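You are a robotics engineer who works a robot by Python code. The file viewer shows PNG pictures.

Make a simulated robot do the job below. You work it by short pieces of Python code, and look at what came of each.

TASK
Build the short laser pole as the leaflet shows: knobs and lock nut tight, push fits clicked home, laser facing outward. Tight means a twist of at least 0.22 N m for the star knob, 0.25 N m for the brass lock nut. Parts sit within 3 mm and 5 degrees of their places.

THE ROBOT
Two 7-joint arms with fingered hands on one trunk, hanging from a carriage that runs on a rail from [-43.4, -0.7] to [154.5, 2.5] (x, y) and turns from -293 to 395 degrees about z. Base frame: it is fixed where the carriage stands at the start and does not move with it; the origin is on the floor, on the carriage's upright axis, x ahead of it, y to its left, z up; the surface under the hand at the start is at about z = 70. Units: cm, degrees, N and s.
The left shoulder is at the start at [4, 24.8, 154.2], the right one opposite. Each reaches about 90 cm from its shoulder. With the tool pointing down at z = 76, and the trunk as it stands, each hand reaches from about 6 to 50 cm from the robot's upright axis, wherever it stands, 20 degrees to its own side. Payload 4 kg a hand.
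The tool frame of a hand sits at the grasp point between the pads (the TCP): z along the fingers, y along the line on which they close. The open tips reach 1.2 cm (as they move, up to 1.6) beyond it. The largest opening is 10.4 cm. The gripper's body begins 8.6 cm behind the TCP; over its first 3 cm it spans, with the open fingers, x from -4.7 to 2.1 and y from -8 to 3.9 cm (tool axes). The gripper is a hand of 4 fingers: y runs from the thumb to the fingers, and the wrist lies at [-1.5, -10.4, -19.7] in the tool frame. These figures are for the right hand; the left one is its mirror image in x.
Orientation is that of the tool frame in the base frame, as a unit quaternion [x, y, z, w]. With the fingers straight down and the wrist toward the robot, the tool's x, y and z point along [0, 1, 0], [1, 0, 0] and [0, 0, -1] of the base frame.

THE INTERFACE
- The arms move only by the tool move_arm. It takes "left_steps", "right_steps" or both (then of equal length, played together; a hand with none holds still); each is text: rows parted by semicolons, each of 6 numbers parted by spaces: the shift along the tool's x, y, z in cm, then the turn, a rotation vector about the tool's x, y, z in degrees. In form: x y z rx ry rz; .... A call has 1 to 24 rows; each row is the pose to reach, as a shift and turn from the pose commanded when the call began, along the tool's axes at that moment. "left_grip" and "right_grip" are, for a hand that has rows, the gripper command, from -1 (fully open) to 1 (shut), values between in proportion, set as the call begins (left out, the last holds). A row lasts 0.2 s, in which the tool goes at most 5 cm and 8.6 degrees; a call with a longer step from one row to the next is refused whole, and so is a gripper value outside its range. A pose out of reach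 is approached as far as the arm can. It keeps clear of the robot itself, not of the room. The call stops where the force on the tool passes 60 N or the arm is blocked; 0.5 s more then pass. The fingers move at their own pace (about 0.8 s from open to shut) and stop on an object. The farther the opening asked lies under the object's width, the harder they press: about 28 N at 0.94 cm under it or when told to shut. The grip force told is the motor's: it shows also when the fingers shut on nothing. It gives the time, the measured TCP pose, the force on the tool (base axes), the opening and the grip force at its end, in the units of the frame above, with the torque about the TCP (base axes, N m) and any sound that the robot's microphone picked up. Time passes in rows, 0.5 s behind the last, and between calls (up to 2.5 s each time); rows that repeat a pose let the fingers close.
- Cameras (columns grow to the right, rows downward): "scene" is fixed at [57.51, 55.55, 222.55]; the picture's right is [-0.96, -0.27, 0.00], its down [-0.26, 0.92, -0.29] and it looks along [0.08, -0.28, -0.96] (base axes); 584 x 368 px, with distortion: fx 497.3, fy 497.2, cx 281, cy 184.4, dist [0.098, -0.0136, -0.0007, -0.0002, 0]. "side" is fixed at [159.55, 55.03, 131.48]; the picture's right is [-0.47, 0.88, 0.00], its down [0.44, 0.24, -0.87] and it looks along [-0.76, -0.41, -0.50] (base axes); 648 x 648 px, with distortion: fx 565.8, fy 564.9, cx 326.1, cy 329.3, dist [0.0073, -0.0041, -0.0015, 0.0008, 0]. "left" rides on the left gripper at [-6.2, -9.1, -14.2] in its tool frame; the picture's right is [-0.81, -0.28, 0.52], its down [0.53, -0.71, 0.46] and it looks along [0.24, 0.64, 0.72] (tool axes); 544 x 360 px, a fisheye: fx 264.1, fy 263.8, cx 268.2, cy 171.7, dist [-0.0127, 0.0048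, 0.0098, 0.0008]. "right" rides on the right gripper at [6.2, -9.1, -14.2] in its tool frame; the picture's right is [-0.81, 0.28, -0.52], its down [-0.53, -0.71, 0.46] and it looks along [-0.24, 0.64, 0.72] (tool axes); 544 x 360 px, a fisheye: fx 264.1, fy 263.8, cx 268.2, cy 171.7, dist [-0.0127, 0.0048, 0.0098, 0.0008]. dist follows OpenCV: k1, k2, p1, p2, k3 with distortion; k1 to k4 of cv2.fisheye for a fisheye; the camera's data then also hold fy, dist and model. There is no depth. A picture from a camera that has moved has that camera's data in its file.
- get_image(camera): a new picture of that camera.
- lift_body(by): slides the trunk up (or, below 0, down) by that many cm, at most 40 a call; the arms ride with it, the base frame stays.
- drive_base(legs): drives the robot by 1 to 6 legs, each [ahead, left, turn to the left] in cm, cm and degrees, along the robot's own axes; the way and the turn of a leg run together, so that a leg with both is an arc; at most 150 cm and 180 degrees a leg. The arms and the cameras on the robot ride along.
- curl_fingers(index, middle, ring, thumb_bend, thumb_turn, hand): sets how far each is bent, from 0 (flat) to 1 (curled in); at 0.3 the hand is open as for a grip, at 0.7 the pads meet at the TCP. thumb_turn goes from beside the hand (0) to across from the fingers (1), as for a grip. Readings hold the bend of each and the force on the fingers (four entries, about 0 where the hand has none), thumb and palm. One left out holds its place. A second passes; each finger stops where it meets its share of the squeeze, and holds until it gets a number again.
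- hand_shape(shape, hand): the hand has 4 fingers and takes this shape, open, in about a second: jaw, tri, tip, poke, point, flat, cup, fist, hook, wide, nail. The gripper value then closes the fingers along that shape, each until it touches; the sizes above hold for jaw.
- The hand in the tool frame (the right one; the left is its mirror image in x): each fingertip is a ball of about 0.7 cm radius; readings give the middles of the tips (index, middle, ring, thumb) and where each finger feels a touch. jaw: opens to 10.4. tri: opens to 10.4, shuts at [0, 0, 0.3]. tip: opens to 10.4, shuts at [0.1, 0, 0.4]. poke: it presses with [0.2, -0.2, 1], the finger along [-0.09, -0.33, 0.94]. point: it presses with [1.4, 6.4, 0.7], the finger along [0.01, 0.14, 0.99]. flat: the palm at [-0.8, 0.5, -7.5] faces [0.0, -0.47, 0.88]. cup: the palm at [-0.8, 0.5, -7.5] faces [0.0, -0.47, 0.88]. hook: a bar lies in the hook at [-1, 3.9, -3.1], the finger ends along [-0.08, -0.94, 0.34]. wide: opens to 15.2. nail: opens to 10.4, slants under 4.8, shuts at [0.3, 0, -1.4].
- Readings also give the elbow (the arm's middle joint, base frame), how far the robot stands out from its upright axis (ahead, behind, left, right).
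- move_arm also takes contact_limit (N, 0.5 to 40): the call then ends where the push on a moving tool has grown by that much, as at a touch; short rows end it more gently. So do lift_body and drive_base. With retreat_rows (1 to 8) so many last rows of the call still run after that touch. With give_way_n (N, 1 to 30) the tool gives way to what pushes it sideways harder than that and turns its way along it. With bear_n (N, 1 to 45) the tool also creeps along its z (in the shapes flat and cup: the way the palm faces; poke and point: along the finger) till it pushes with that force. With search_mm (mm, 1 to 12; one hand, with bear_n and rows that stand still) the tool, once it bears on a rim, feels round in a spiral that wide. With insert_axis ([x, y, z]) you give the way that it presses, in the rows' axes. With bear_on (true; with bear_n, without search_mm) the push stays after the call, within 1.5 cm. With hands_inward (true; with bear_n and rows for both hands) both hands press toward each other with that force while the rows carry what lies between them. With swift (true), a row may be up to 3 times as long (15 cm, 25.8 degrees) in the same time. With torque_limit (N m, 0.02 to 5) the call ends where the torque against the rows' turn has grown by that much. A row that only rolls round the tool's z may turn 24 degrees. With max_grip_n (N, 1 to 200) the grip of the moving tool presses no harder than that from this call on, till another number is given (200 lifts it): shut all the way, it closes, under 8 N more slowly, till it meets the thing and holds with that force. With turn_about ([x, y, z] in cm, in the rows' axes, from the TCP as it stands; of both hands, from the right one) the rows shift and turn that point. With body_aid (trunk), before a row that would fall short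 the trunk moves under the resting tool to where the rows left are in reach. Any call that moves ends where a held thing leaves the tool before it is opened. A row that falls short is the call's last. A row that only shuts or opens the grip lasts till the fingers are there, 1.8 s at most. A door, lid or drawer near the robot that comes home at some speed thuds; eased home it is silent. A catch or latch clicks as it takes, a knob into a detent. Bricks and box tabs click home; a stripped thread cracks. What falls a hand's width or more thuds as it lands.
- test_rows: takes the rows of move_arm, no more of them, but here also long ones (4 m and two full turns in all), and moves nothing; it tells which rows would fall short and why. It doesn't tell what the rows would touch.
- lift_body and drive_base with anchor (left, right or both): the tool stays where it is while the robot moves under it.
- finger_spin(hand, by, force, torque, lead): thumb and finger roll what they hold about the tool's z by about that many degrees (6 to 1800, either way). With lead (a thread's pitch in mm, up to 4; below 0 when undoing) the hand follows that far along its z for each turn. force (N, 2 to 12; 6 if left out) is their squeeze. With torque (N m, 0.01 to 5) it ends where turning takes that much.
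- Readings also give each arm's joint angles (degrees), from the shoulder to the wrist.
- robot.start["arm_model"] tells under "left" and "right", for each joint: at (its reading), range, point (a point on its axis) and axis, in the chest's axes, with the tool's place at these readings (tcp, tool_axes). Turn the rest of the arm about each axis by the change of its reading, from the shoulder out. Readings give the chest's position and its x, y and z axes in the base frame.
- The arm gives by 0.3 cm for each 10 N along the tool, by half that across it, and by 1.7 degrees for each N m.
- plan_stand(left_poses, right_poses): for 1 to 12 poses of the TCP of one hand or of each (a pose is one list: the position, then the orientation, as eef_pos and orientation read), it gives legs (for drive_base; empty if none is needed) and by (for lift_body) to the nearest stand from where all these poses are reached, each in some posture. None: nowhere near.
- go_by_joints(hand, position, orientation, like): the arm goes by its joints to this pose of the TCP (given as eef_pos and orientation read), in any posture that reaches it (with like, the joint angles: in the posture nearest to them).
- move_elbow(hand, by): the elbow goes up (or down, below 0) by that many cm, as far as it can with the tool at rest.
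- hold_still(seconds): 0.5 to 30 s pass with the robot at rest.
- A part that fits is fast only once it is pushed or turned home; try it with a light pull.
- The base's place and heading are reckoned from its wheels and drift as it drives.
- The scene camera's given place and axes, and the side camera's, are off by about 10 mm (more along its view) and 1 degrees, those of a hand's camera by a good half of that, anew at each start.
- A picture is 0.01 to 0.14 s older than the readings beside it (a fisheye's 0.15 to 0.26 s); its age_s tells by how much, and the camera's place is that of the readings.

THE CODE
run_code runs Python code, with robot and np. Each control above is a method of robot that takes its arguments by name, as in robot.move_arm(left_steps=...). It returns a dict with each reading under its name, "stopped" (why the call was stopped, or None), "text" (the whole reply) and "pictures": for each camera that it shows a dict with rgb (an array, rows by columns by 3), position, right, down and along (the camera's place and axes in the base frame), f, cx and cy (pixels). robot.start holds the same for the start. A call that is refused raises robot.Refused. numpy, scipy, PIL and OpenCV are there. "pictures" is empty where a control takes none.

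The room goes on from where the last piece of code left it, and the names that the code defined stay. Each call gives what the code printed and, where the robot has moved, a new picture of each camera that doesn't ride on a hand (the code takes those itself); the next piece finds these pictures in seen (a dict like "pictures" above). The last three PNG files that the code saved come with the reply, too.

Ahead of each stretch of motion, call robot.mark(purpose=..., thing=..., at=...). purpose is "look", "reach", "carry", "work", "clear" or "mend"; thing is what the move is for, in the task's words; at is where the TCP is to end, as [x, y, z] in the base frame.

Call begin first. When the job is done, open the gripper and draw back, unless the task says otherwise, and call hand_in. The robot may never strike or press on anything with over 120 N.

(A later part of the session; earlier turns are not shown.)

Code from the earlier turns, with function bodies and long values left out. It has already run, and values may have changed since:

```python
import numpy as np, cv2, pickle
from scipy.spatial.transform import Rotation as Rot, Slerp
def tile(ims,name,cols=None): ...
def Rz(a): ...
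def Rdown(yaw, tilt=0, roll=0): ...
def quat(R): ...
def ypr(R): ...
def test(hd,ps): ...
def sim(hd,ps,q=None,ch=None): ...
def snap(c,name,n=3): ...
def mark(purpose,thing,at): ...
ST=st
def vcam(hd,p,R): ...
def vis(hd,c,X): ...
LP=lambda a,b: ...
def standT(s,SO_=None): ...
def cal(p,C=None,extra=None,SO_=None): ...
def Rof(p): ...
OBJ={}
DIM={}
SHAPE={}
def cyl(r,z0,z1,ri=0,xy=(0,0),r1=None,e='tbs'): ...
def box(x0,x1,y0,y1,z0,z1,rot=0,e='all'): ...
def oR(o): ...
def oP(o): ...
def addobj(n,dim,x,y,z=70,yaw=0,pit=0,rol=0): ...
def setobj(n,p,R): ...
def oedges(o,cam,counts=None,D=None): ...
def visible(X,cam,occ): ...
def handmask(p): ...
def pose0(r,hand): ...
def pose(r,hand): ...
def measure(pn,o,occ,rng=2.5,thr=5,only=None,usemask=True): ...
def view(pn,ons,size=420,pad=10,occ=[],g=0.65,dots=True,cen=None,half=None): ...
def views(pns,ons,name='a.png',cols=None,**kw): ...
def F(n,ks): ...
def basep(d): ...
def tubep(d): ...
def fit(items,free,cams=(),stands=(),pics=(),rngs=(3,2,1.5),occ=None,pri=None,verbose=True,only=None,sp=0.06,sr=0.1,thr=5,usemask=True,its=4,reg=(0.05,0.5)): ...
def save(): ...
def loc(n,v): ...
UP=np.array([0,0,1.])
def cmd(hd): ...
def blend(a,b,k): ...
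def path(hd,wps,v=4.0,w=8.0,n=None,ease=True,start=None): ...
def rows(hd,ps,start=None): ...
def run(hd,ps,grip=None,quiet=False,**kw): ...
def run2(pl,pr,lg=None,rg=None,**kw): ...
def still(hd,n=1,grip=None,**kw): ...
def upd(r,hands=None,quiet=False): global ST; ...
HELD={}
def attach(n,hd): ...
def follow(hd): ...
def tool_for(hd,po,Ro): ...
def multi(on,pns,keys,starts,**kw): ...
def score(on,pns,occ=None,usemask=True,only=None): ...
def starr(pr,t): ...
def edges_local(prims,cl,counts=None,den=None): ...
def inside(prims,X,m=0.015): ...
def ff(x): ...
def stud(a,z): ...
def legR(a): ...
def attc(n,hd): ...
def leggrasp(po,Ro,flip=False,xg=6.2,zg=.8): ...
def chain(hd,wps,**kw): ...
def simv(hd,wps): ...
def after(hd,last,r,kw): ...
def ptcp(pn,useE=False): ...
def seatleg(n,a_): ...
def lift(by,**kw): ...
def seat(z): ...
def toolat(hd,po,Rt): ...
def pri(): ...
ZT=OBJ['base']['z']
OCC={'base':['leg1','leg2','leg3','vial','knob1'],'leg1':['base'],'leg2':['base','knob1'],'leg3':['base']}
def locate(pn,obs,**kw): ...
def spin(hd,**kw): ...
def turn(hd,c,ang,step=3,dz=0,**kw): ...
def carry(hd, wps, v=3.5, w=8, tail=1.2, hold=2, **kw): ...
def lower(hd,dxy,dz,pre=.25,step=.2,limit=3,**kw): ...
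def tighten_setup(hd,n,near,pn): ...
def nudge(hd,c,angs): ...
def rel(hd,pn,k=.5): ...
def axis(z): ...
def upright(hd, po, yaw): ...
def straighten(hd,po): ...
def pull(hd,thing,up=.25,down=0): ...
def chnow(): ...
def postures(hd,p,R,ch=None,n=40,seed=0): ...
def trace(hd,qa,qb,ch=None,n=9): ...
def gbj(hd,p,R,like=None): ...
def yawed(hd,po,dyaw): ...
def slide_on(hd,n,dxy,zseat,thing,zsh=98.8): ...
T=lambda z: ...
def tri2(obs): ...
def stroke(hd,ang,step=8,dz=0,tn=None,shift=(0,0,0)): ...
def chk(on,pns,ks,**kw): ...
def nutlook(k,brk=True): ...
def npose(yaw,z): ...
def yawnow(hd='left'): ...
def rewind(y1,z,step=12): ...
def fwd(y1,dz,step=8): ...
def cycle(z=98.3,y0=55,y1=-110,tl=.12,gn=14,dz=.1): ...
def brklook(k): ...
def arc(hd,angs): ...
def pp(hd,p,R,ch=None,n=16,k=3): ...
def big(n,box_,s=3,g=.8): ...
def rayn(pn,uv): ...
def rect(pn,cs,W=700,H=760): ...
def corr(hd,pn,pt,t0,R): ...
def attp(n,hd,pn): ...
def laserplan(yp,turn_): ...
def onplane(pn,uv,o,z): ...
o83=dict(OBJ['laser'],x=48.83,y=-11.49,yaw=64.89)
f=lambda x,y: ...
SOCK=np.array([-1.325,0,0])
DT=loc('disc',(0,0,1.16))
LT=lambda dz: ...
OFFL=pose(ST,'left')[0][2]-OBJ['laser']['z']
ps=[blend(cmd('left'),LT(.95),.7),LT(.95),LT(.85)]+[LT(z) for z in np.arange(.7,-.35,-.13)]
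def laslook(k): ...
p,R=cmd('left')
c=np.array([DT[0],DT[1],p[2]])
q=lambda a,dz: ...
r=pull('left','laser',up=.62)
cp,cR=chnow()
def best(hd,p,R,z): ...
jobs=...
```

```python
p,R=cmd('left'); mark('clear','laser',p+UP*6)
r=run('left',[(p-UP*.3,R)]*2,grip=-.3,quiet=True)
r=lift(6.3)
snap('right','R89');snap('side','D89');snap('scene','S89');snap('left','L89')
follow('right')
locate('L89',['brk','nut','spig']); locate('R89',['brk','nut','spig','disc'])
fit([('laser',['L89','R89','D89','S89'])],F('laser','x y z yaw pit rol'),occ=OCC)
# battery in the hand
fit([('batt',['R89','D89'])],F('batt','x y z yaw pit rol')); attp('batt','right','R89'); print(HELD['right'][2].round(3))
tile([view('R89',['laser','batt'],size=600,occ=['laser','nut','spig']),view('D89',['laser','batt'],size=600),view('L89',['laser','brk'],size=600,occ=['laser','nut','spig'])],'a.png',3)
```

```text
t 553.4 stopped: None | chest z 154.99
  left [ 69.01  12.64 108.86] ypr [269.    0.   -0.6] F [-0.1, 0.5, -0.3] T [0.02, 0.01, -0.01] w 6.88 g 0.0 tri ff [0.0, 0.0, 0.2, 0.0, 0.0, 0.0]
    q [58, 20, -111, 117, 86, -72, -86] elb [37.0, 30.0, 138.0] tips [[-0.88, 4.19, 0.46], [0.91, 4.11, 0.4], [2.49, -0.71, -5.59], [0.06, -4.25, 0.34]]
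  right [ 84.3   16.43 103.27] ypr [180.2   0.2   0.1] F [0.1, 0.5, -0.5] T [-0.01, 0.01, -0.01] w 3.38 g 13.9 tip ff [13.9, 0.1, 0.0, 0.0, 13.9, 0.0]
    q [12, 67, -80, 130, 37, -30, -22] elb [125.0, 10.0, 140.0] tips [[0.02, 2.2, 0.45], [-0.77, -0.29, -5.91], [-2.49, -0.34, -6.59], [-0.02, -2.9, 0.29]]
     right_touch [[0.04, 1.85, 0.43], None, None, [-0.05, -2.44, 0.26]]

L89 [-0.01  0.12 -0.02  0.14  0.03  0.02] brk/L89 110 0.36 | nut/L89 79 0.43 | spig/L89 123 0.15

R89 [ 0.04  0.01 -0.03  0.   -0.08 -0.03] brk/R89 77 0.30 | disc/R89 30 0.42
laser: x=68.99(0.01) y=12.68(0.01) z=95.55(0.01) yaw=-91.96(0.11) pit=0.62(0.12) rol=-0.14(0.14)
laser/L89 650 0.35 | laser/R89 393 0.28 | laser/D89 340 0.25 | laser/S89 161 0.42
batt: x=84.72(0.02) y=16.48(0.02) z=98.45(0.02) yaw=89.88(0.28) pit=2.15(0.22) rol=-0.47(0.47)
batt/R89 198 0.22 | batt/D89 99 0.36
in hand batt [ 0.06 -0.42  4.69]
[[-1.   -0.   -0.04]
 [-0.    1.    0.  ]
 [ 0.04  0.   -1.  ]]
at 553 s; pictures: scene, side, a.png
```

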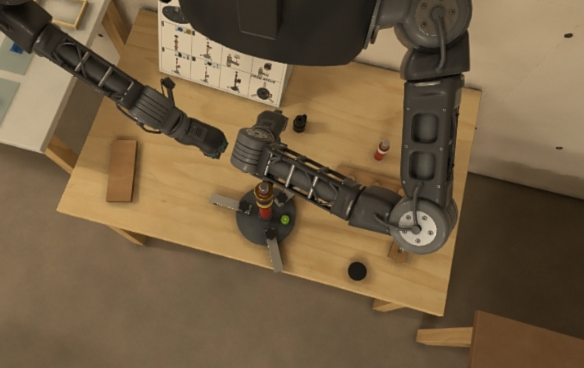

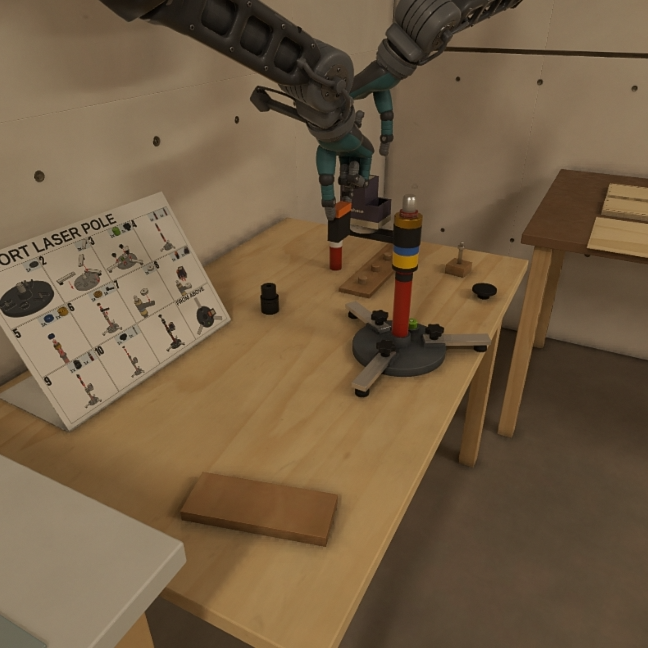

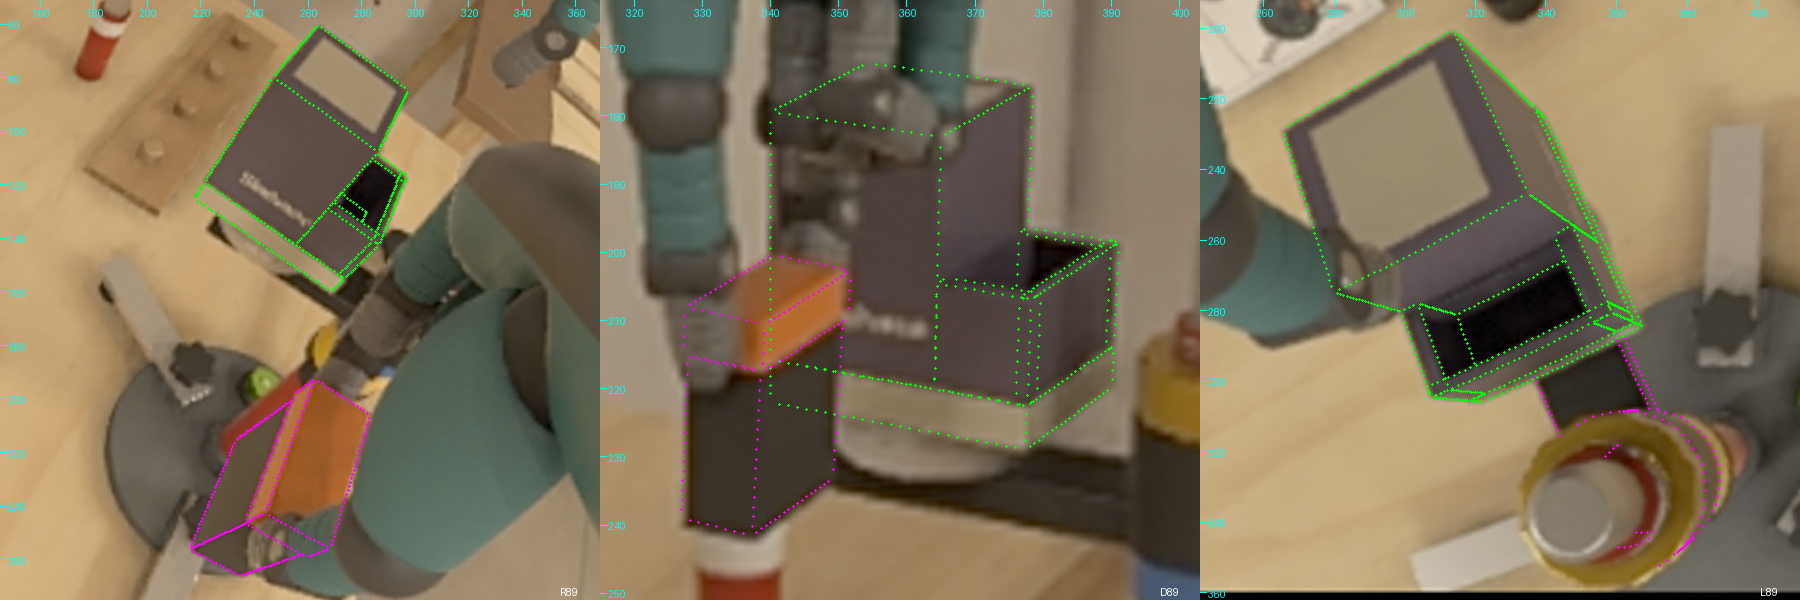

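```python
DIM['laser'].update(t=.40,tw=.555,tf=.28)
SHAPE['laser']=lambda d:[box(-d['a'],d['a'],-d['w'],d['w'],d['zb'],d['H']),box(-d['b'],d['a'],-d['w'],d['w'],0,d['zb']),
   box(-d['b'],-d['b']+d['t'],-d['w'],d['w'],d['zb'],d['h']),box(-d['b'],-d['a'],-d['w'],-d['w']+d['tw'],d['zb'],d['h']),box(-d['b'],-d['a'],d['w']-d['tw'],d['w'],d['zb'],d['h']),box(-d['a']-d['tf'],-d['a'],-d['w'],d['w'],d['zb'],d['h'])]
PK=np.array([-3.705,0,0])
BT=lambda z,back=0: tool_for('right',loc('laser',PK+[-back,0,z]),oR(OBJ['laser'])@Rz(180))
RC=Rdown(-50); gC=loc('tubeC',(0,0,9.7))-RC@np.array([0,-.15,.38])
p,R=cmd('left')
wl=[(np.array([61,11.5,108.]),Rdown(-85)),(np.array([47,1,97.]),Rdown(-62)),(gC+UP*6,RC),(gC+UP*3.3,RC)]
pl_=path('left',wl,n=17)+[wl[-1]]*2
p,R=cmd('right'); e=BT(4.7,.25)
wr=[(np.array([78,17.1,106.]),e[1]),(e[0]+np.array([1.5,.3,1.0]),e[1]),e]
pr=[(p,R)]*3+path('right',wr,n=14)+[e]*2
for hd,ps in (('left',pl_),('right',pr)): sim(hd,ps); test(hd,ps)
print([round(float(np.linalg.norm(a[0]-b[0])),1) for a,b in zip(pl_,pr)])
mark('carry','battery',BT(1.2)[0])
r=run2(pl_,pr,lg=0.05); follow('right')
def batlook(k,L=False):
    follow('right')
    for c_,n in [('right','R'),('side','D'),('scene','S')]: snap(c_,n+str(k))
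    OCC['laser']=['spig','nut','batt']; OCC['batt']=['laser']; OCC['brk']=['nut','spig','tubeB','disc','laser','batt']
    locate('R%d'%k,['laser','brk','disc'])
    fit([('batt',[n+str(k) for n in 'RDS'])],F('batt','x y z yaw pit rol'),occ=OCC)
    RL_=oR(OBJ['laser']); print('battery bottom in pocket frame',RL_.T@(oP(OBJ['batt'])-loc('laser',PK)),'rot',Rot.from_matrix(RL_.T@oR(OBJ['batt'])@Rz(180)).as_rotvec(degrees=True))
    tile([view(n+str(k),['batt','laser'],size=600,occ=['laser','batt']) for n in 'RDS'],'a.png',3)
batlook(90)
```

```text
sim err 0.01 margin 14 elbow ymin 1 [  -9.   59.  -81.   87.   81.  -29. -130.] [ 21.   1. 136.]
test: every row is in reach
left fingertips at the last pose, as now bent (base frame): [[41.6, -10.9, 83.1], [42.9, -9.8, 83.1], [41.1, -5.1, 89.0], [36.9, -4.1, 83.2]]
sim err 0.00 margin 10 elbow ymin 8 [  1.  37. -72. 126.  18. -54. -14.] [114.   8. 127.]
test: every row is in reach
right fingertips at the last pose, as now bent (base frame): [[66.6, 16.5, 104.6], [69.1, 16.9, 110.9], [69.3, 18.6, 111.7], [71.7, 16.3, 104.7]]
[18.4, 21.1, 23.9, 25.9, 27.3, 28.7, 30.1, 31.5, 32.9, 34.4, 36.0, 37.7, 39.4, 41.1, 42.6, 43.0, 43.1, 43.1, 43.1]
t 557.5 stopped: None | chest z 154.94
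  >> left joints allow a turn about the tool's z of: [180.0, -170.0] | right joints allow a turn about the tool's z of: [120.0, -230.0]
  left [39.56 -7.36 83.85] ypr [309.9  -0.2  -0.3] F [0.1, -0.3, 0.2] T [0.02, 0.0, 0.0] w 4.9 g 0.0 tri ff [0.0, 0.0, 0.0, 0.0, 0.1, 0.1]
    q [19, 57, -119, 87, 95, -16, -128] elb [21.0, 9.0, 136.0] tips [[-0.84, 3.19, 0.39], [0.84, 3.06, 0.41], [2.5, -0.75, -5.62], [0.03, -3.26, 0.27]]
     left_mean force [-0.14, -0.01, -0.37]
  right [ 68.89  16.43 105.  ] ypr [178.7  -2.5   0.1] F [0.3, 0.2, -0.2] T [-0.01, 0.01, 0.0] w 3.38 g 14.3 tip ff [14.0, 0.1, 0.0, 0.0, 13.9, 0.1]
    q [8, 38, -78, 126, 18, -52, -8] elb [114.0, 11.0, 128.0] tips [[0.02, 2.2, 0.45], [-0.77, -0.29, -5.91], [-2.49, -0.34, -6.59], [-0.02, -2.9, 0.29]]
     right_mean force [0.07, 0.17, -1.14]
     right_touch [[0.0, 1.78, 0.39], None, None, [-0.02, -2.45, 0.29]]

R90 [ 0.    0.08 -0.17  0.15  0.03  0.03] laser/R90 638 0.39 | brk/R90 64 0.38 | disc/R90 16 0.21
batt: x=69.29(0.02) y=16.69(0.02) z=100.25(0.02) yaw=87.93(0.24) pit=-0.80(0.32) rol=-1.43(0.38)
batt/R90 164 0.22 | batt/D90 81 0.29 | batt/S90 42 0.59
battery bottom in pocket frame [-0.37  0.15  4.66] rot [ 1.58  0.18 -0.11]
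at 557 s; pictures: scene, side, a.png
```

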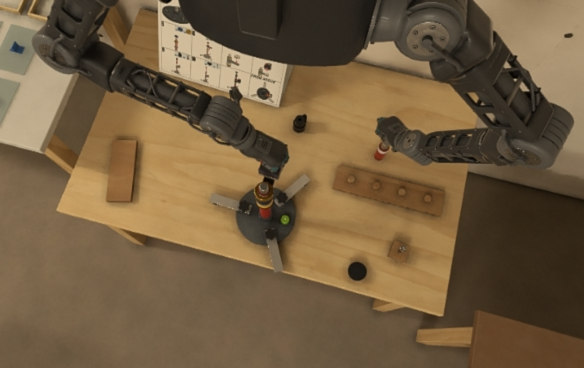

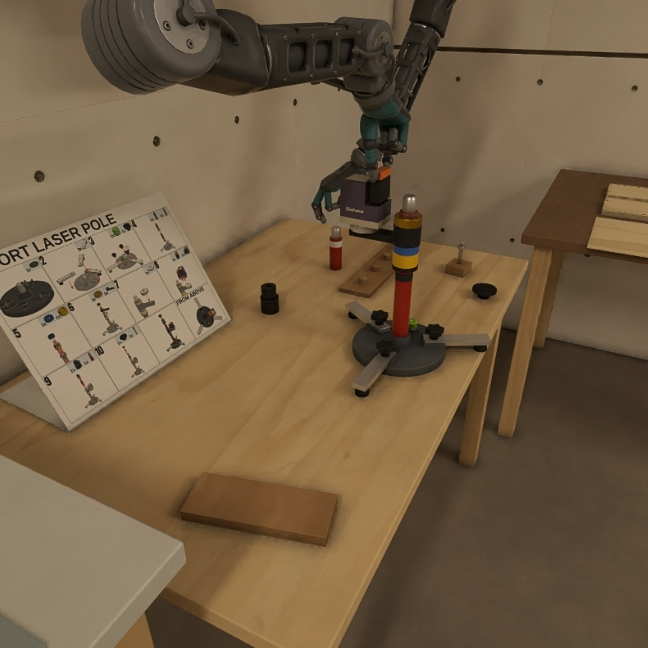

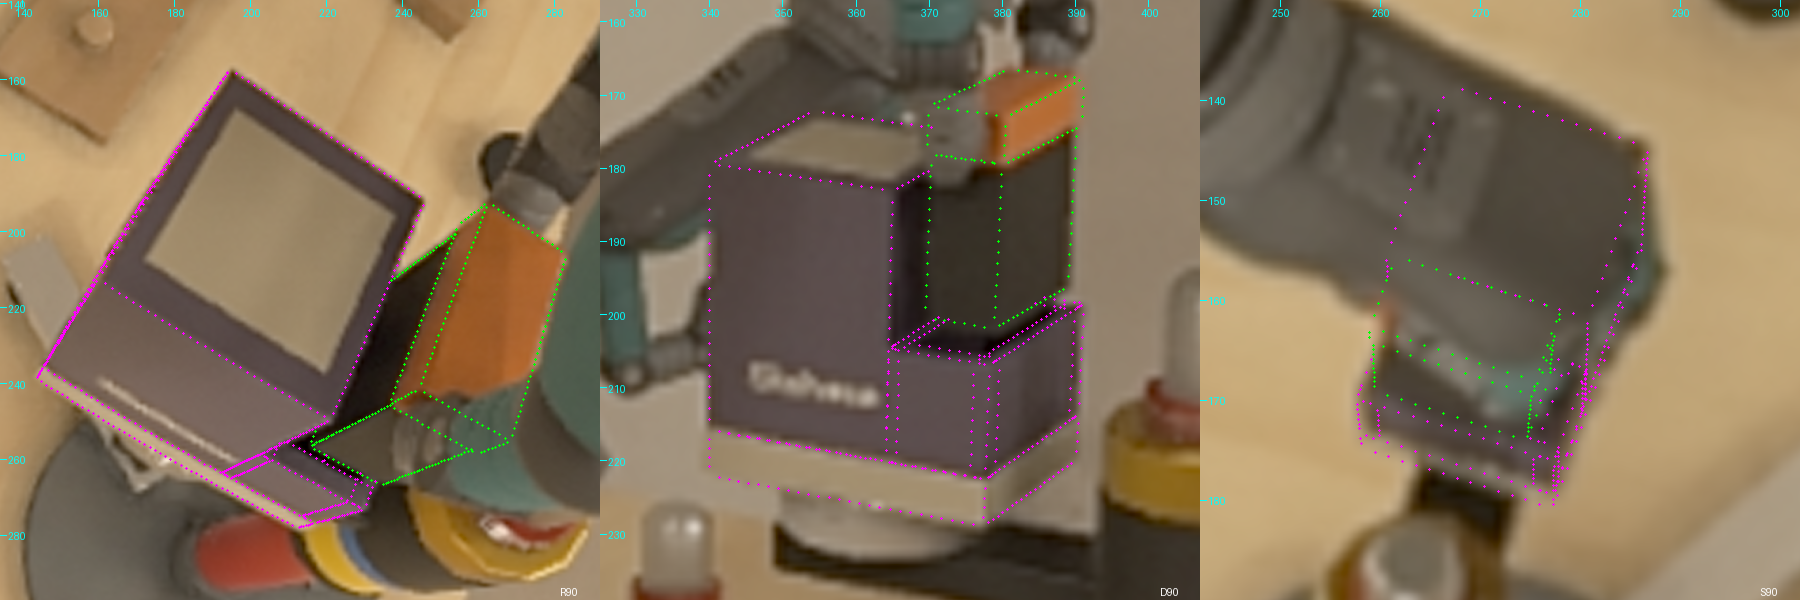

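```python
fit([('laser',['R90','D90','S90','L89']),('batt',['R90','D90']),('brk',['R90','D90','L89']),('disc',['D90','R90'])],F('laser','x y z yaw pit rol')+F('batt','x y z yaw pit rol'),occ=OCC,pics=['R90','L89'],rngs=(2,1.3))
RL_=oR(OBJ['laser']); print('battery bottom in pocket frame',RL_.T@(oP(OBJ['batt'])-loc('laser',PK)),'rot',Rot.from_matrix(RL_.T@oR(OBJ['batt'])@Rz(180)).as_rotvec(degrees=True))
attc('batt','right'); OFFB=pose(ST,'right')[0][2]-OBJ['batt']['z']
ps=[blend(cmd('right'),BT(4.5),.6),BT(4.5),BT(4.4),BT(4.3),BT(4.3)]
print(ps[-1][0]-cmd('right')[0])
r=run('right',ps,contact_limit=3)
batlook(91)
```

```text
laser: x=68.99(0.01) y=12.57(0.01) z=95.57(0.01) yaw=-91.96(0.10) pit=-0.09(0.11) rol=0.09(0.11)
batt: x=69.28(0.03) y=16.66(0.02) z=100.24(0.03) yaw=87.93(0.25) pit=-0.71(0.35) rol=-1.44(0.40)
R90 [-0.02  0.07 -0.15  0.07  0.01  0.01] L89 [-0.05  0.08  0.01  0.07  0.   -0.  ] laser/R90 647 0.30 | laser/D90 355 0.23 | laser/S90 180 0.45 | laser/L89 575 0.32 | batt/R90 163 0.23 | batt/D90 80 0.26 | brk/R90 64 0.28 | brk/D90 139 0.18 | brk/L89 110 0.22 | disc/D90 43 0.16 | disc/R90 17 0.41
battery bottom in pocket frame [-0.38  0.15  4.68] rot [ 1.35  0.8  -0.13]
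[-0.05 -0.32 -0.37]
t 558.7 stopped: None | chest z 154.94
  >> right joints allow a turn about the tool's z of: [120.0, -230.0]
  right [ 68.81  16.01 104.51] ypr [178.5  -2.1  -1.8] F [0.7, 0.7, -0.7] T [-0.02, 0.03, -0.05] w 3.38 g 13.9 tip ff [13.9, 0.1, 0.0, 0.0, 13.9, 0.1]
    q [8, 39, -78, 125, 18, -49, -8] elb [114.0, 11.0, 128.0] tips [[0.02, 2.2, 0.45], [-0.77, -0.29, -5.91], [-2.49, -0.34, -6.59], [-0.02, -2.9, 0.29]]
     right_touch [[0.03, 1.8, 0.38], None, None, [-0.05, -2.43, 0.35]]
    off target [ 0.06 -0.1  -0.11]

R91 [ 0.05  0.05  0.    0.13 -0.   -0.02] laser/R91 653 0.31 | brk/R91 63 0.29 | disc/R91 19 0.33
batt: x=69.25(0.02) y=16.25(0.04) z=99.74(0.03) yaw=87.14(0.34) pit=0.22(0.49) rol=-2.32(0.40)
batt/R91 135 0.35 | batt/D91 87 0.54 | batt/S91 46 0.61
battery bottom in pocket frame [0.03 0.14 4.18] rot [ 2.23 -0.15 -0.9 ]
at 559 s; pictures: scene, side, a.png
```

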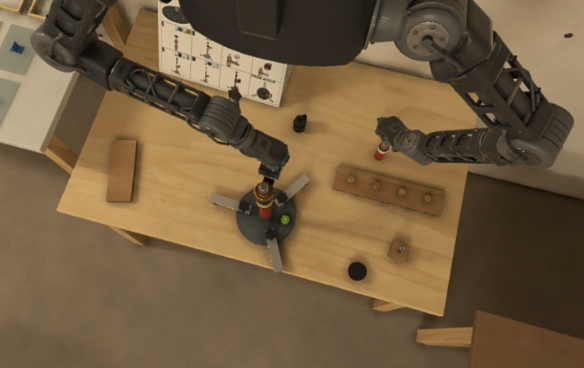

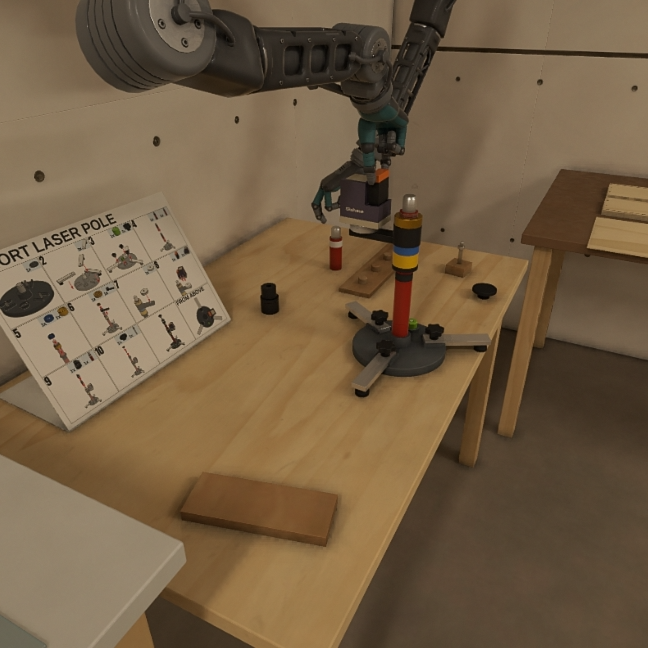

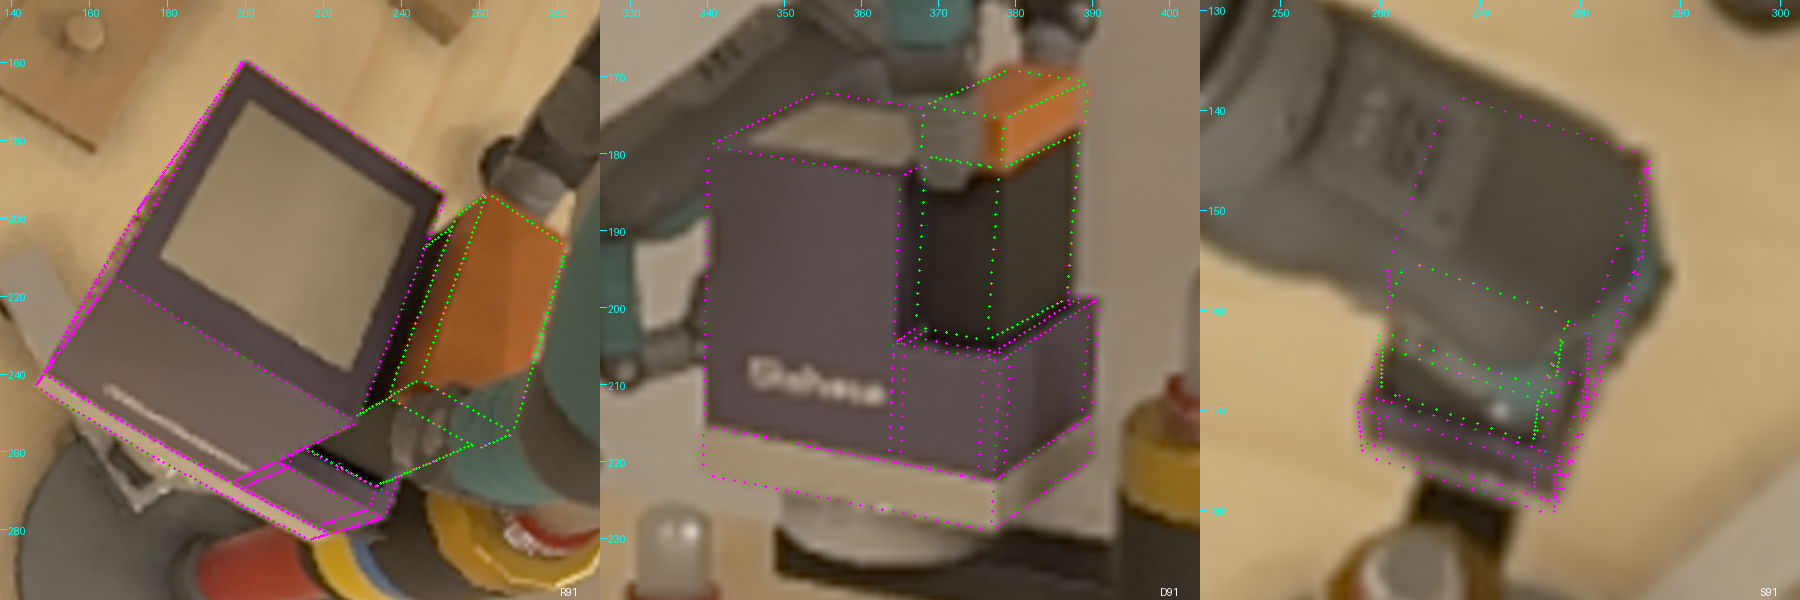

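```python
def inhand(n,pn,init,keys='x y z yaw pit rol',**kw):
    x,R=ptcp(pn,True); setobj(n,x+R@init[0],R@init[1]); fit([(n,[pn])],F(n,keys),verbose=False,rngs=(2,1.3),**kw); return R.T@(oP(OBJ[n])-x),R.T@oR(OBJ[n])
Q0=np.array([[-1,0,0],[0,1,0],[0,0,-1.]]); ini=(np.array([.06,-.42,4.72]),Q0@Rot.from_euler('y',2,degrees=True).as_matrix())
for pn in ['R80','R81','R83','R86','R88','R89','R90','R91']:
    t_,Q_=inhand('batt',pn,ini,occ=OCC if pn in('R90','R91') else None); print(pn,t_,Rot.from_matrix(Q0.T@Q_).as_rotvec(degrees=True))
tile([view(pn,['batt'],size=500,half=50,cen=ptcp(pn,True)[0]+ptcp(pn,True)[1]@[0,0,2],dots=False,g=.5) for pn in ['R80','R89','R90','R91']],'a.png',4)
```

```text
R80 [ 0.07 -0.46  4.64] [-0.89  2.03 -0.31]
R81 [ 0.1  -0.48  4.56] [-0.88  2.71  0.78]
R83 [ 0.07 -0.45  4.57] [-0.59  1.83 -0.04]
R86 [ 0.09 -0.46  4.57] [-0.8   2.01 -0.16]
R88 [ 0.15 -0.48  4.54] [-0.85  2.63 -0.37]
R89 [ 0.09 -0.47  4.61] [-1.12  2.28 -0.52]
R90 [ 0.1  -0.56  4.52] [-1.6   1.85 -0.79]
R91 [ 0.16 -0.53  4.57] [-1.49  3.04 -0.4 ]
at 559 s; pictures: a.png
```

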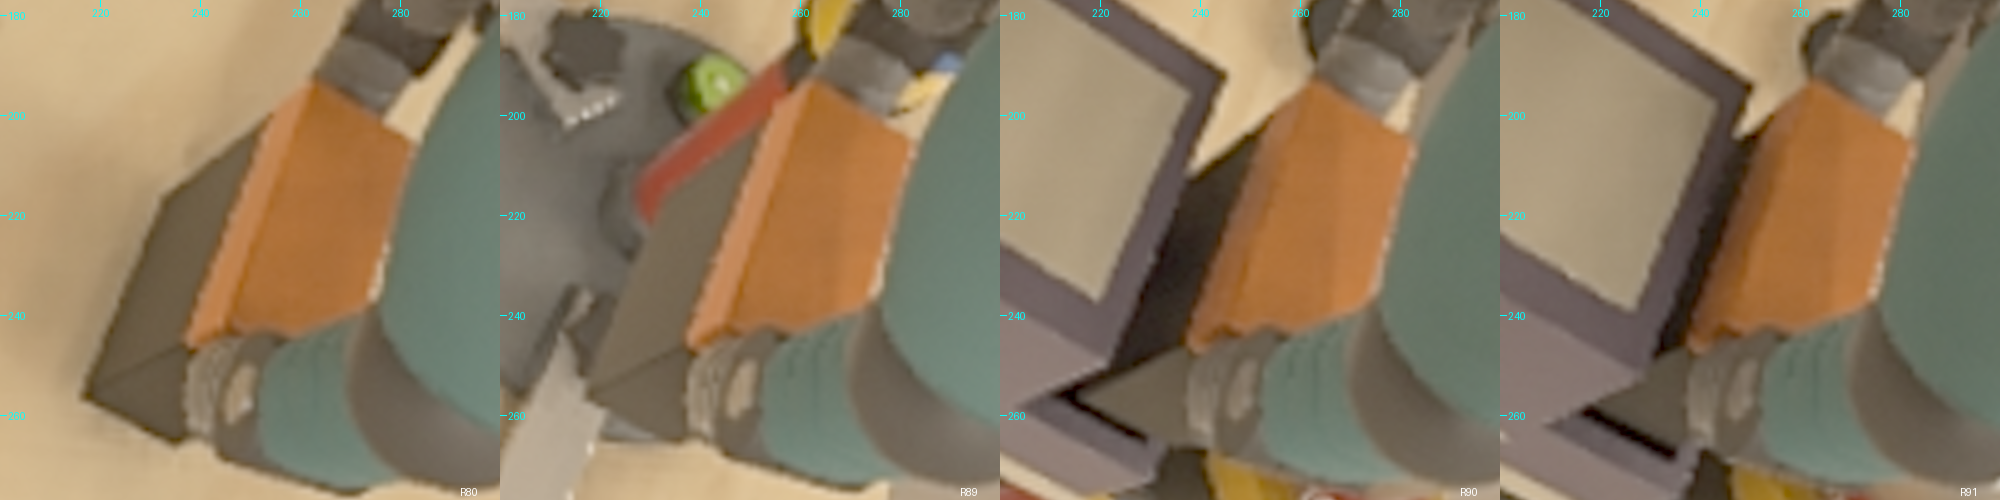

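```python
for pn in ['R62','R78','R79','R80']:
    OBJ['batt'].update(x=100.5,y=18.74,z=ZT,yaw=101,pit=0,rol=0); fit([('batt',[pn])],F('batt','x y z yaw pit rol'),rngs=(2,1.3))
OBJ['batt'].update(x=100.5,y=18.74,z=ZT,yaw=101,pit=0,rol=0)
print(DIM['batt'])
fit([('batt',['R62','R78','R79','D60','S60','D61','S61'])],F('batt','x y yaw')+F('@batt',' '.join(DIM['batt'])),pics=['R62','R78','R79'],rngs=(2,1.3))
for pn in ['R79','R80']:
    o=dict(OBJ['batt']); fit([('batt',[pn])],F('batt','x y z yaw pit rol'),rngs=(2,1.3)); OBJ['batt'].update(o)
tile([view(pn,['batt'],size=600,pad=12,g=.5) for pn in ['R78','R79','R80']],'a.png',3)
```

```text
batt: x=100.48(0.04) y=18.70(0.02) z=70.04(0.09) yaw=100.76(0.36) pit=0.54(0.27) rol=-0.89(0.46)
batt/R62 214 0.15
batt: x=100.48(0.04) y=18.73(0.02) z=70.04(0.08) yaw=100.83(0.32) pit=0.71(0.25) rol=-1.07(0.44)
batt/R78 223 0.18
batt: x=100.48(0.04) y=18.71(0.02) z=70.05(0.06) yaw=100.54(0.25) pit=0.98(0.20) rol=-1.08(0.30)
batt/R79 253 0.18
batt: x=100.63(0.04) y=18.68(0.02) z=70.15(0.09) yaw=100.11(0.29) pit=1.72(0.21) rol=-1.56(0.52)
batt/R80 204 0.18
{'a': 1.8126161071695313, 'b': 4.13773725467389, 'z1': 3.870361146491425, 'h': 4.976661557238602, 'o': 0.08}
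batt: x=100.46(0.02) y=18.71(0.01) yaw=100.54(0.17)
@batt: a=1.85(0.01) b=4.14(0.02) z1=3.86(0.03) h=5.06(0.02) o=0.03(0.01)
R62 [-0.02  0.02  0.01  0.02  0.02  0.  ] R78 [-0.01  0.09  0.02  0.09  0.03 -0.04] R79 [ 0.06  0.09 -0.01  0.08 -0.03 -0.06] batt/R62 215 0.15 | batt/R78 228 0.18 | batt/R79 248 0.16 | batt/D60 158 0.10 | batt/S60 71 0.21 | batt/D61 158 0.09 | batt/S61 70 0.21
batt: x=100.47(0.04) y=18.71(0.01) z=70.16(0.06) yaw=100.45(0.22) pit=0.05(0.19) rol=-0.05(0.28)
batt/R79 293 0.16
batt: x=100.58(0.04) y=18.72(0.02) z=70.05(0.09) yaw=100.19(0.27) pit=0.90(0.21) rol=-0.99(0.55)
batt/R80 234 0.18
at 559 s; pictures: a.png
```

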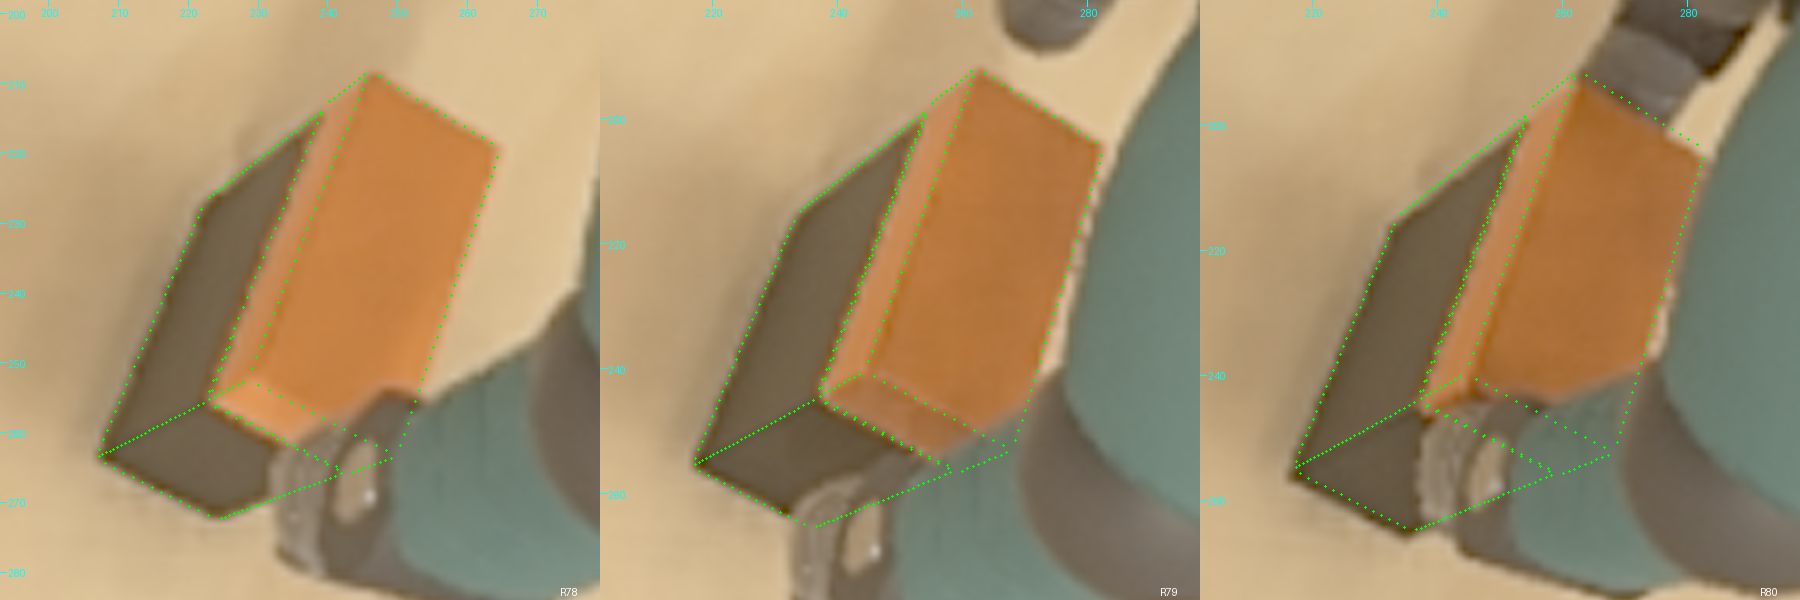

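```python
ts=[];rs=[]
for pn in ['R81','R83','R86','R88','R89']:
    t_,Q_=inhand('batt',pn,ini); ts.append(t_); rs.append(Rot.from_matrix(Q0.T@Q_).as_rotvec(degrees=True))
print(np.mean(ts,0),np.std(ts,0),np.mean(rs,0),np.std(rs,0))
tB=np.mean(ts,0); QB=Q0@Rot.from_rotvec(np.mean(rs,0)*[.5,1,1],degrees=True).as_matrix()
x,Rm=ptcp('R91',True); setobj('batt',x+Rm@tB,Rm@QB)
RL_=oR(OBJ['laser']); print('battery bottom in pocket frame',RL_.T@(oP(OBJ['batt'])-loc('laser',PK)),'rot',Rot.from_matrix(RL_.T@oR(OBJ['batt'])@Rz(180)).as_rotvec(degrees=True))
attc('batt','right'); OFFB=pose(ST,'right')[0][2]-OBJ['batt']['z']
print(BT(4.2)[0]-cmd('right')[0], ypr(BT(4.2)[1]))
tile([view(n+'91',['batt','laser'],size=600,occ=['laser','batt']) for n in 'RD'],'a.png',2)
```

```text
[ 0.14 -0.49  4.46] [0.04 0.03 0.09] [0.34 1.68 0.03] [0.19 0.18 0.5 ]
battery bottom in pocket frame [ 0.12 -0.05  4.49] rot [-2.02  0.72  0.53]
[-0.1   0.18 -0.3 ] [177.98  -1.23   0.36]
at 559 s; pictures: a.png
```

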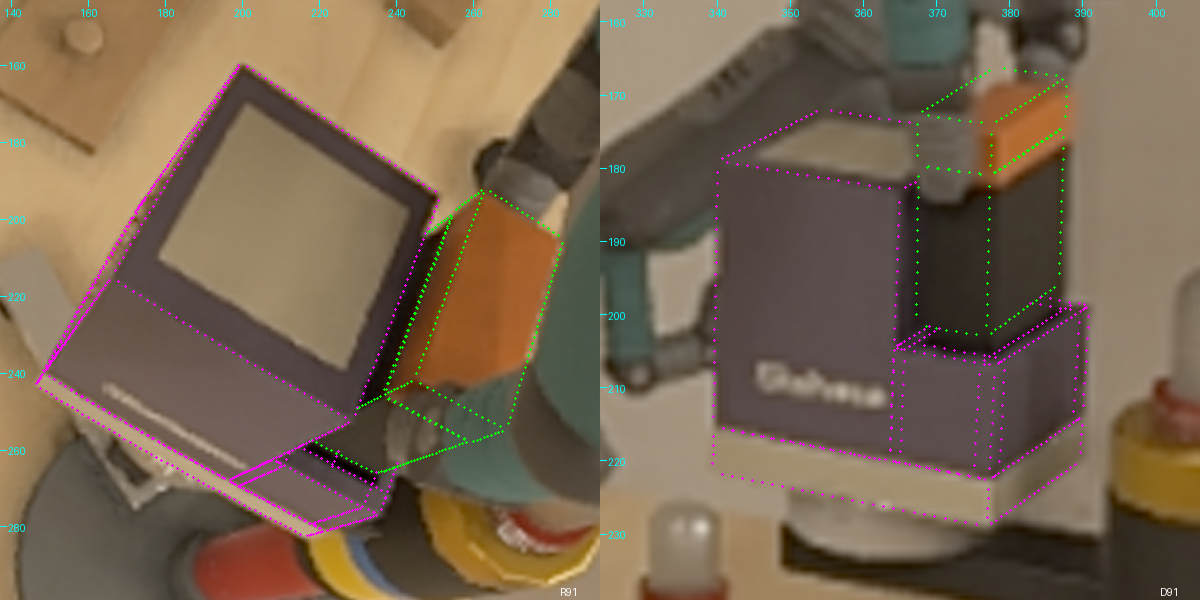

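```python
QB=Q0@Rot.from_rotvec([0,1.3,0],degrees=True).as_matrix()
setobj('batt',x+Rm@np.array([.05,-.4,4.75]),Rm@QB)
fit([('batt',['R91','D91'])],F('batt','x y z'),occ=OCC,rngs=(2,1.3))
print('in hand',Rm.T@(oP(OBJ['batt'])-x))
RL_=oR(OBJ['laser']); print('battery bottom in pocket frame',RL_.T@(oP(OBJ['batt'])-loc('laser',PK)),'rot',Rot.from_matrix(RL_.T@oR(OBJ['batt'])@Rz(180)).as_rotvec(degrees=True))
attc('batt','right'); OFFB=pose(ST,'right')[0][2]-OBJ['batt']['z']
print(BT(4.2)[0]-cmd('right')[0], ypr(BT(4.2)[1]))
tile([view(n+'91',['batt','laser'],size=600,occ=['laser','batt']) for n in 'RD'],'a.png',2)
```

```text
batt: x=68.96(0.02) y=16.30(0.01) z=99.73(0.02)
batt/R91 159 0.31 | batt/D91 92 0.12
in hand [ 0.02 -0.4   4.78]
battery bottom in pocket frame [-0.01 -0.16  4.17] rot [-1.85  1.1   0.49]
[-0.    0.09  0.02] [178.01  -0.86   0.19]
at 559 s; pictures: a.png
```

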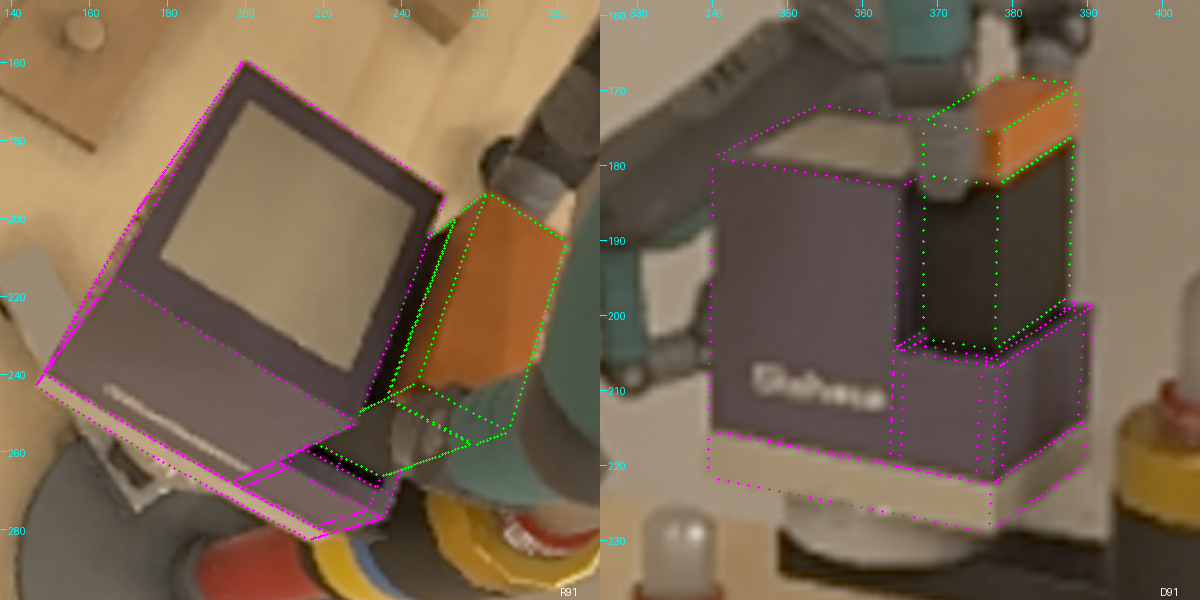

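```python
ps=[blend(cmd('right'),BT(4.25),.6),BT(4.25),BT(4.2)]+[BT(z) for z in np.r_[4.05,3.9,3.75,3.55,3.3,3.0,2.7,2.4,2.1,1.85,1.65,1.5,1.35,1.2,1.05,.9]]
r=run('right',ps,contact_limit=5)
print('battery bottom in the laser',pose(r,'right')[0][2]-OFFB-OBJ['laser']['z'])
def batlook(k):
    follow('right')
    for c_,n in [('right','R'),('side','D')]: snap(c_,n+str(k))
    locate('R%d'%k,['laser','brk','disc'])
    fit([('batt',[n+str(k) for n in 'RD'])],F('batt','x y z'),occ=OCC)
    RL_=oR(OBJ['laser']); print('battery bottom in pocket frame',RL_.T@(oP(OBJ['batt'])-loc('laser',PK)))
    tile([view(n+str(k),['batt','laser'],size=600,occ=['laser','batt']) for n in 'RD'],'a.png',2)
batlook(92)
```

```text
t 561.9 stopped: stopped in row 13 (right hand): the force on the tool changed by as much as was asked; the commanded pose now lies on the row's line, as far along as the tool got | chest z 155.03
  >> right joints allow a turn about the tool's z of: [120.0, -230.0] | stopped in row 13 (right hand): the force on the tool changed by as much as was asked; the commanded pose now lies on the row's line, as far along as the tool got
  right [ 68.9   16.14 102.98] ypr [177.9  -0.8  -0. ] F [-0.2, 0.8, -1.5] T [0.01, 0.01, 0.01] w 3.36 g 14.2 tip ff [14.0, 0.0, 0.1, 0.0, 14.0, 0.0]
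    q [8, 38, -78, 122, 19, -50, -8] elb [114.0, 11.0, 128.0] tips [[0.02, 2.2, 0.45], [-0.77, -0.29, -5.91], [-2.49, -0.34, -6.59], [-0.02, -2.9, 0.29]]
     right_touch [[0.05, 1.81, 0.32], None, None, [-0.03, -2.46, 0.32]]
    off target [ 0.12 -0.01  1.68]
battery bottom in the laser 2.63525156448695

R92 [-0.06  0.09 -0.01  0.18  0.07  0.01] laser/R92 666 0.29 | brk/R92 60 0.28 | disc/R92 18 0.25
batt: x=69.25(0.02) y=16.30(0.01) z=98.09(0.02)
batt/R92 79 0.24 | batt/D92 65 0.12
battery bottom in pocket frame [-0.02  0.13  2.53]
at 562 s; pictures: scene, side, a.png
```

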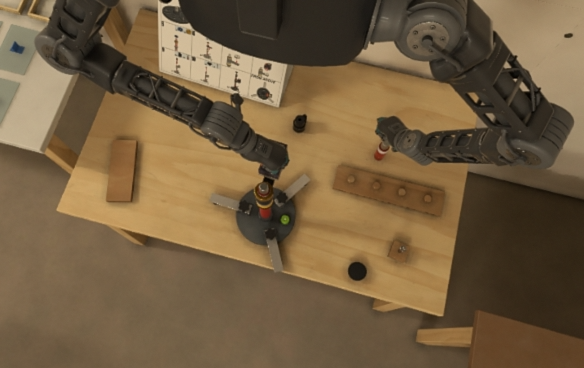

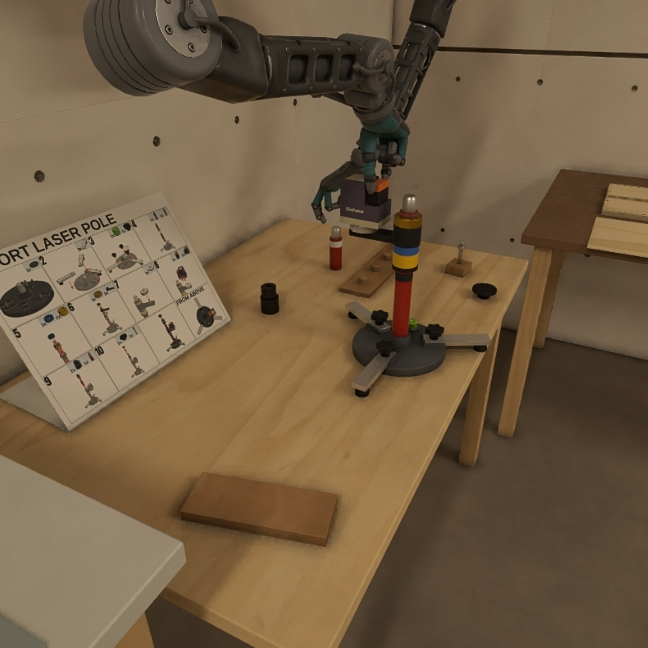

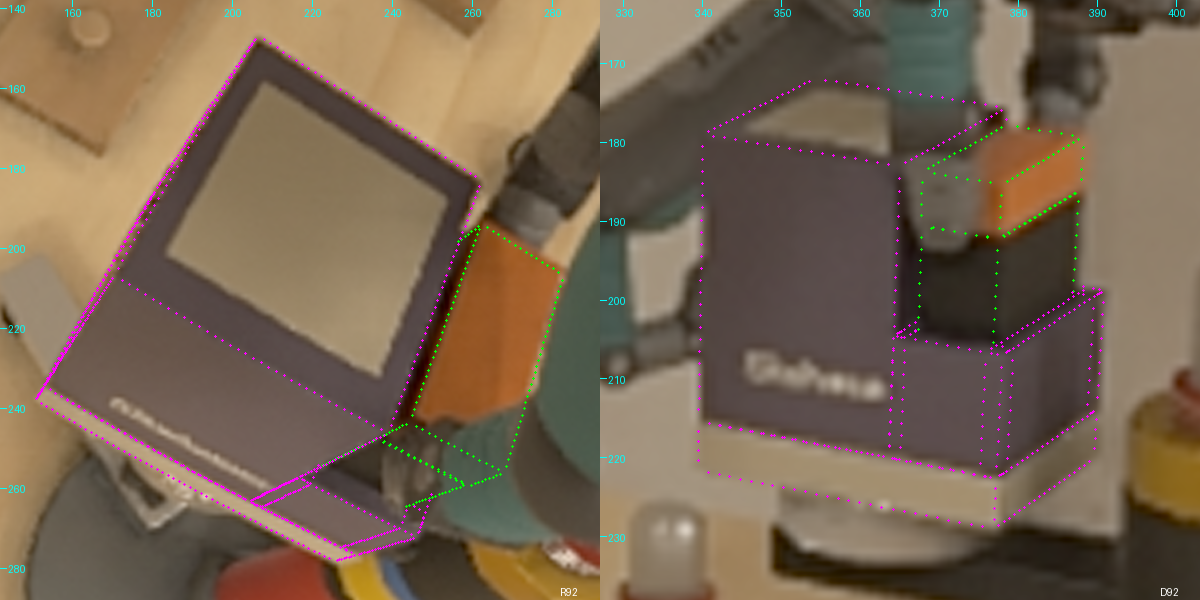

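```python
for z in (1.2,1.6,2.0,2.4): print(z,onplane('L83',f(215,398),o83,z),onplane('L83',f(503,237),o83,z))
p,R=cmd('right'); mark('work','battery',p-UP*.3)
r=run('right',[(p-UP*z,R) for z in np.arange(.1,1.0,.08)],contact_limit=11)
print('battery bottom in the laser',pose(r,'right')[0][2]-OFFB-OBJ['laser']['z'])
batlook(93)
```

```text
1.2 [-2.68  2.34  1.2 ] [-2.57 -1.47  1.2 ]
1.6 [-2.8   2.19  1.6 ] [-2.69 -1.55  1.6 ]
2.0 [-2.91  2.05  2.  ] [-2.8  -1.64  2.  ]
2.4 [-3.03  1.9   2.4 ] [-2.92 -1.72  2.4 ]
t 564.6 stopped: stopped in row 11 (right hand): the force on the tool changed by as much as was asked; the commanded pose now lies on the row's line, as far along as the tool got | chest z 155.02
  >> right joints allow a turn about the tool's z of: [120.0, -230.0] | stopped in row 11 (right hand): the force on the tool changed by as much as was asked; the commanded pose now lies on the row's line, as far along as the tool got
  right [ 68.71  16.13 102.59] ypr [177.9  -0.8   0.1] F [0.1, 0.5, -1.1] T [0.02, -0.01, -0.02] w 3.4 g 15.1 tip ff [13.4, 0.0, 0.0, 0.0, 13.9, 0.0]
    q [8, 38, -78, 122, 19, -49, -8] elb [114.0, 11.0, 127.0] tips [[0.02, 2.2, 0.45], [-0.77, -0.29, -5.91], [-2.49, -0.34, -6.59], [-0.02, -2.9, 0.29]]
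     right_touch [[0.02, 1.81, 0.4], None, None, [0.06, -2.37, 0.3]]
    off target [-0.19 -0.01  0.59]
battery bottom in the laser 2.2452515644869493

R93 [-0.08  0.03 -0.14  0.16  0.07  0.04] laser/R93 650 0.28 | brk/R93 59 0.31 | disc/R93 17 0.36
batt: x=69.02(0.04) y=16.22(0.01) z=97.71(0.02)
batt/R93 52 0.22 | batt/D93 62 0.14
battery bottom in pocket frame [ 0.07 -0.09  2.15]
at 565 s; pictures: scene, side, a.png
```

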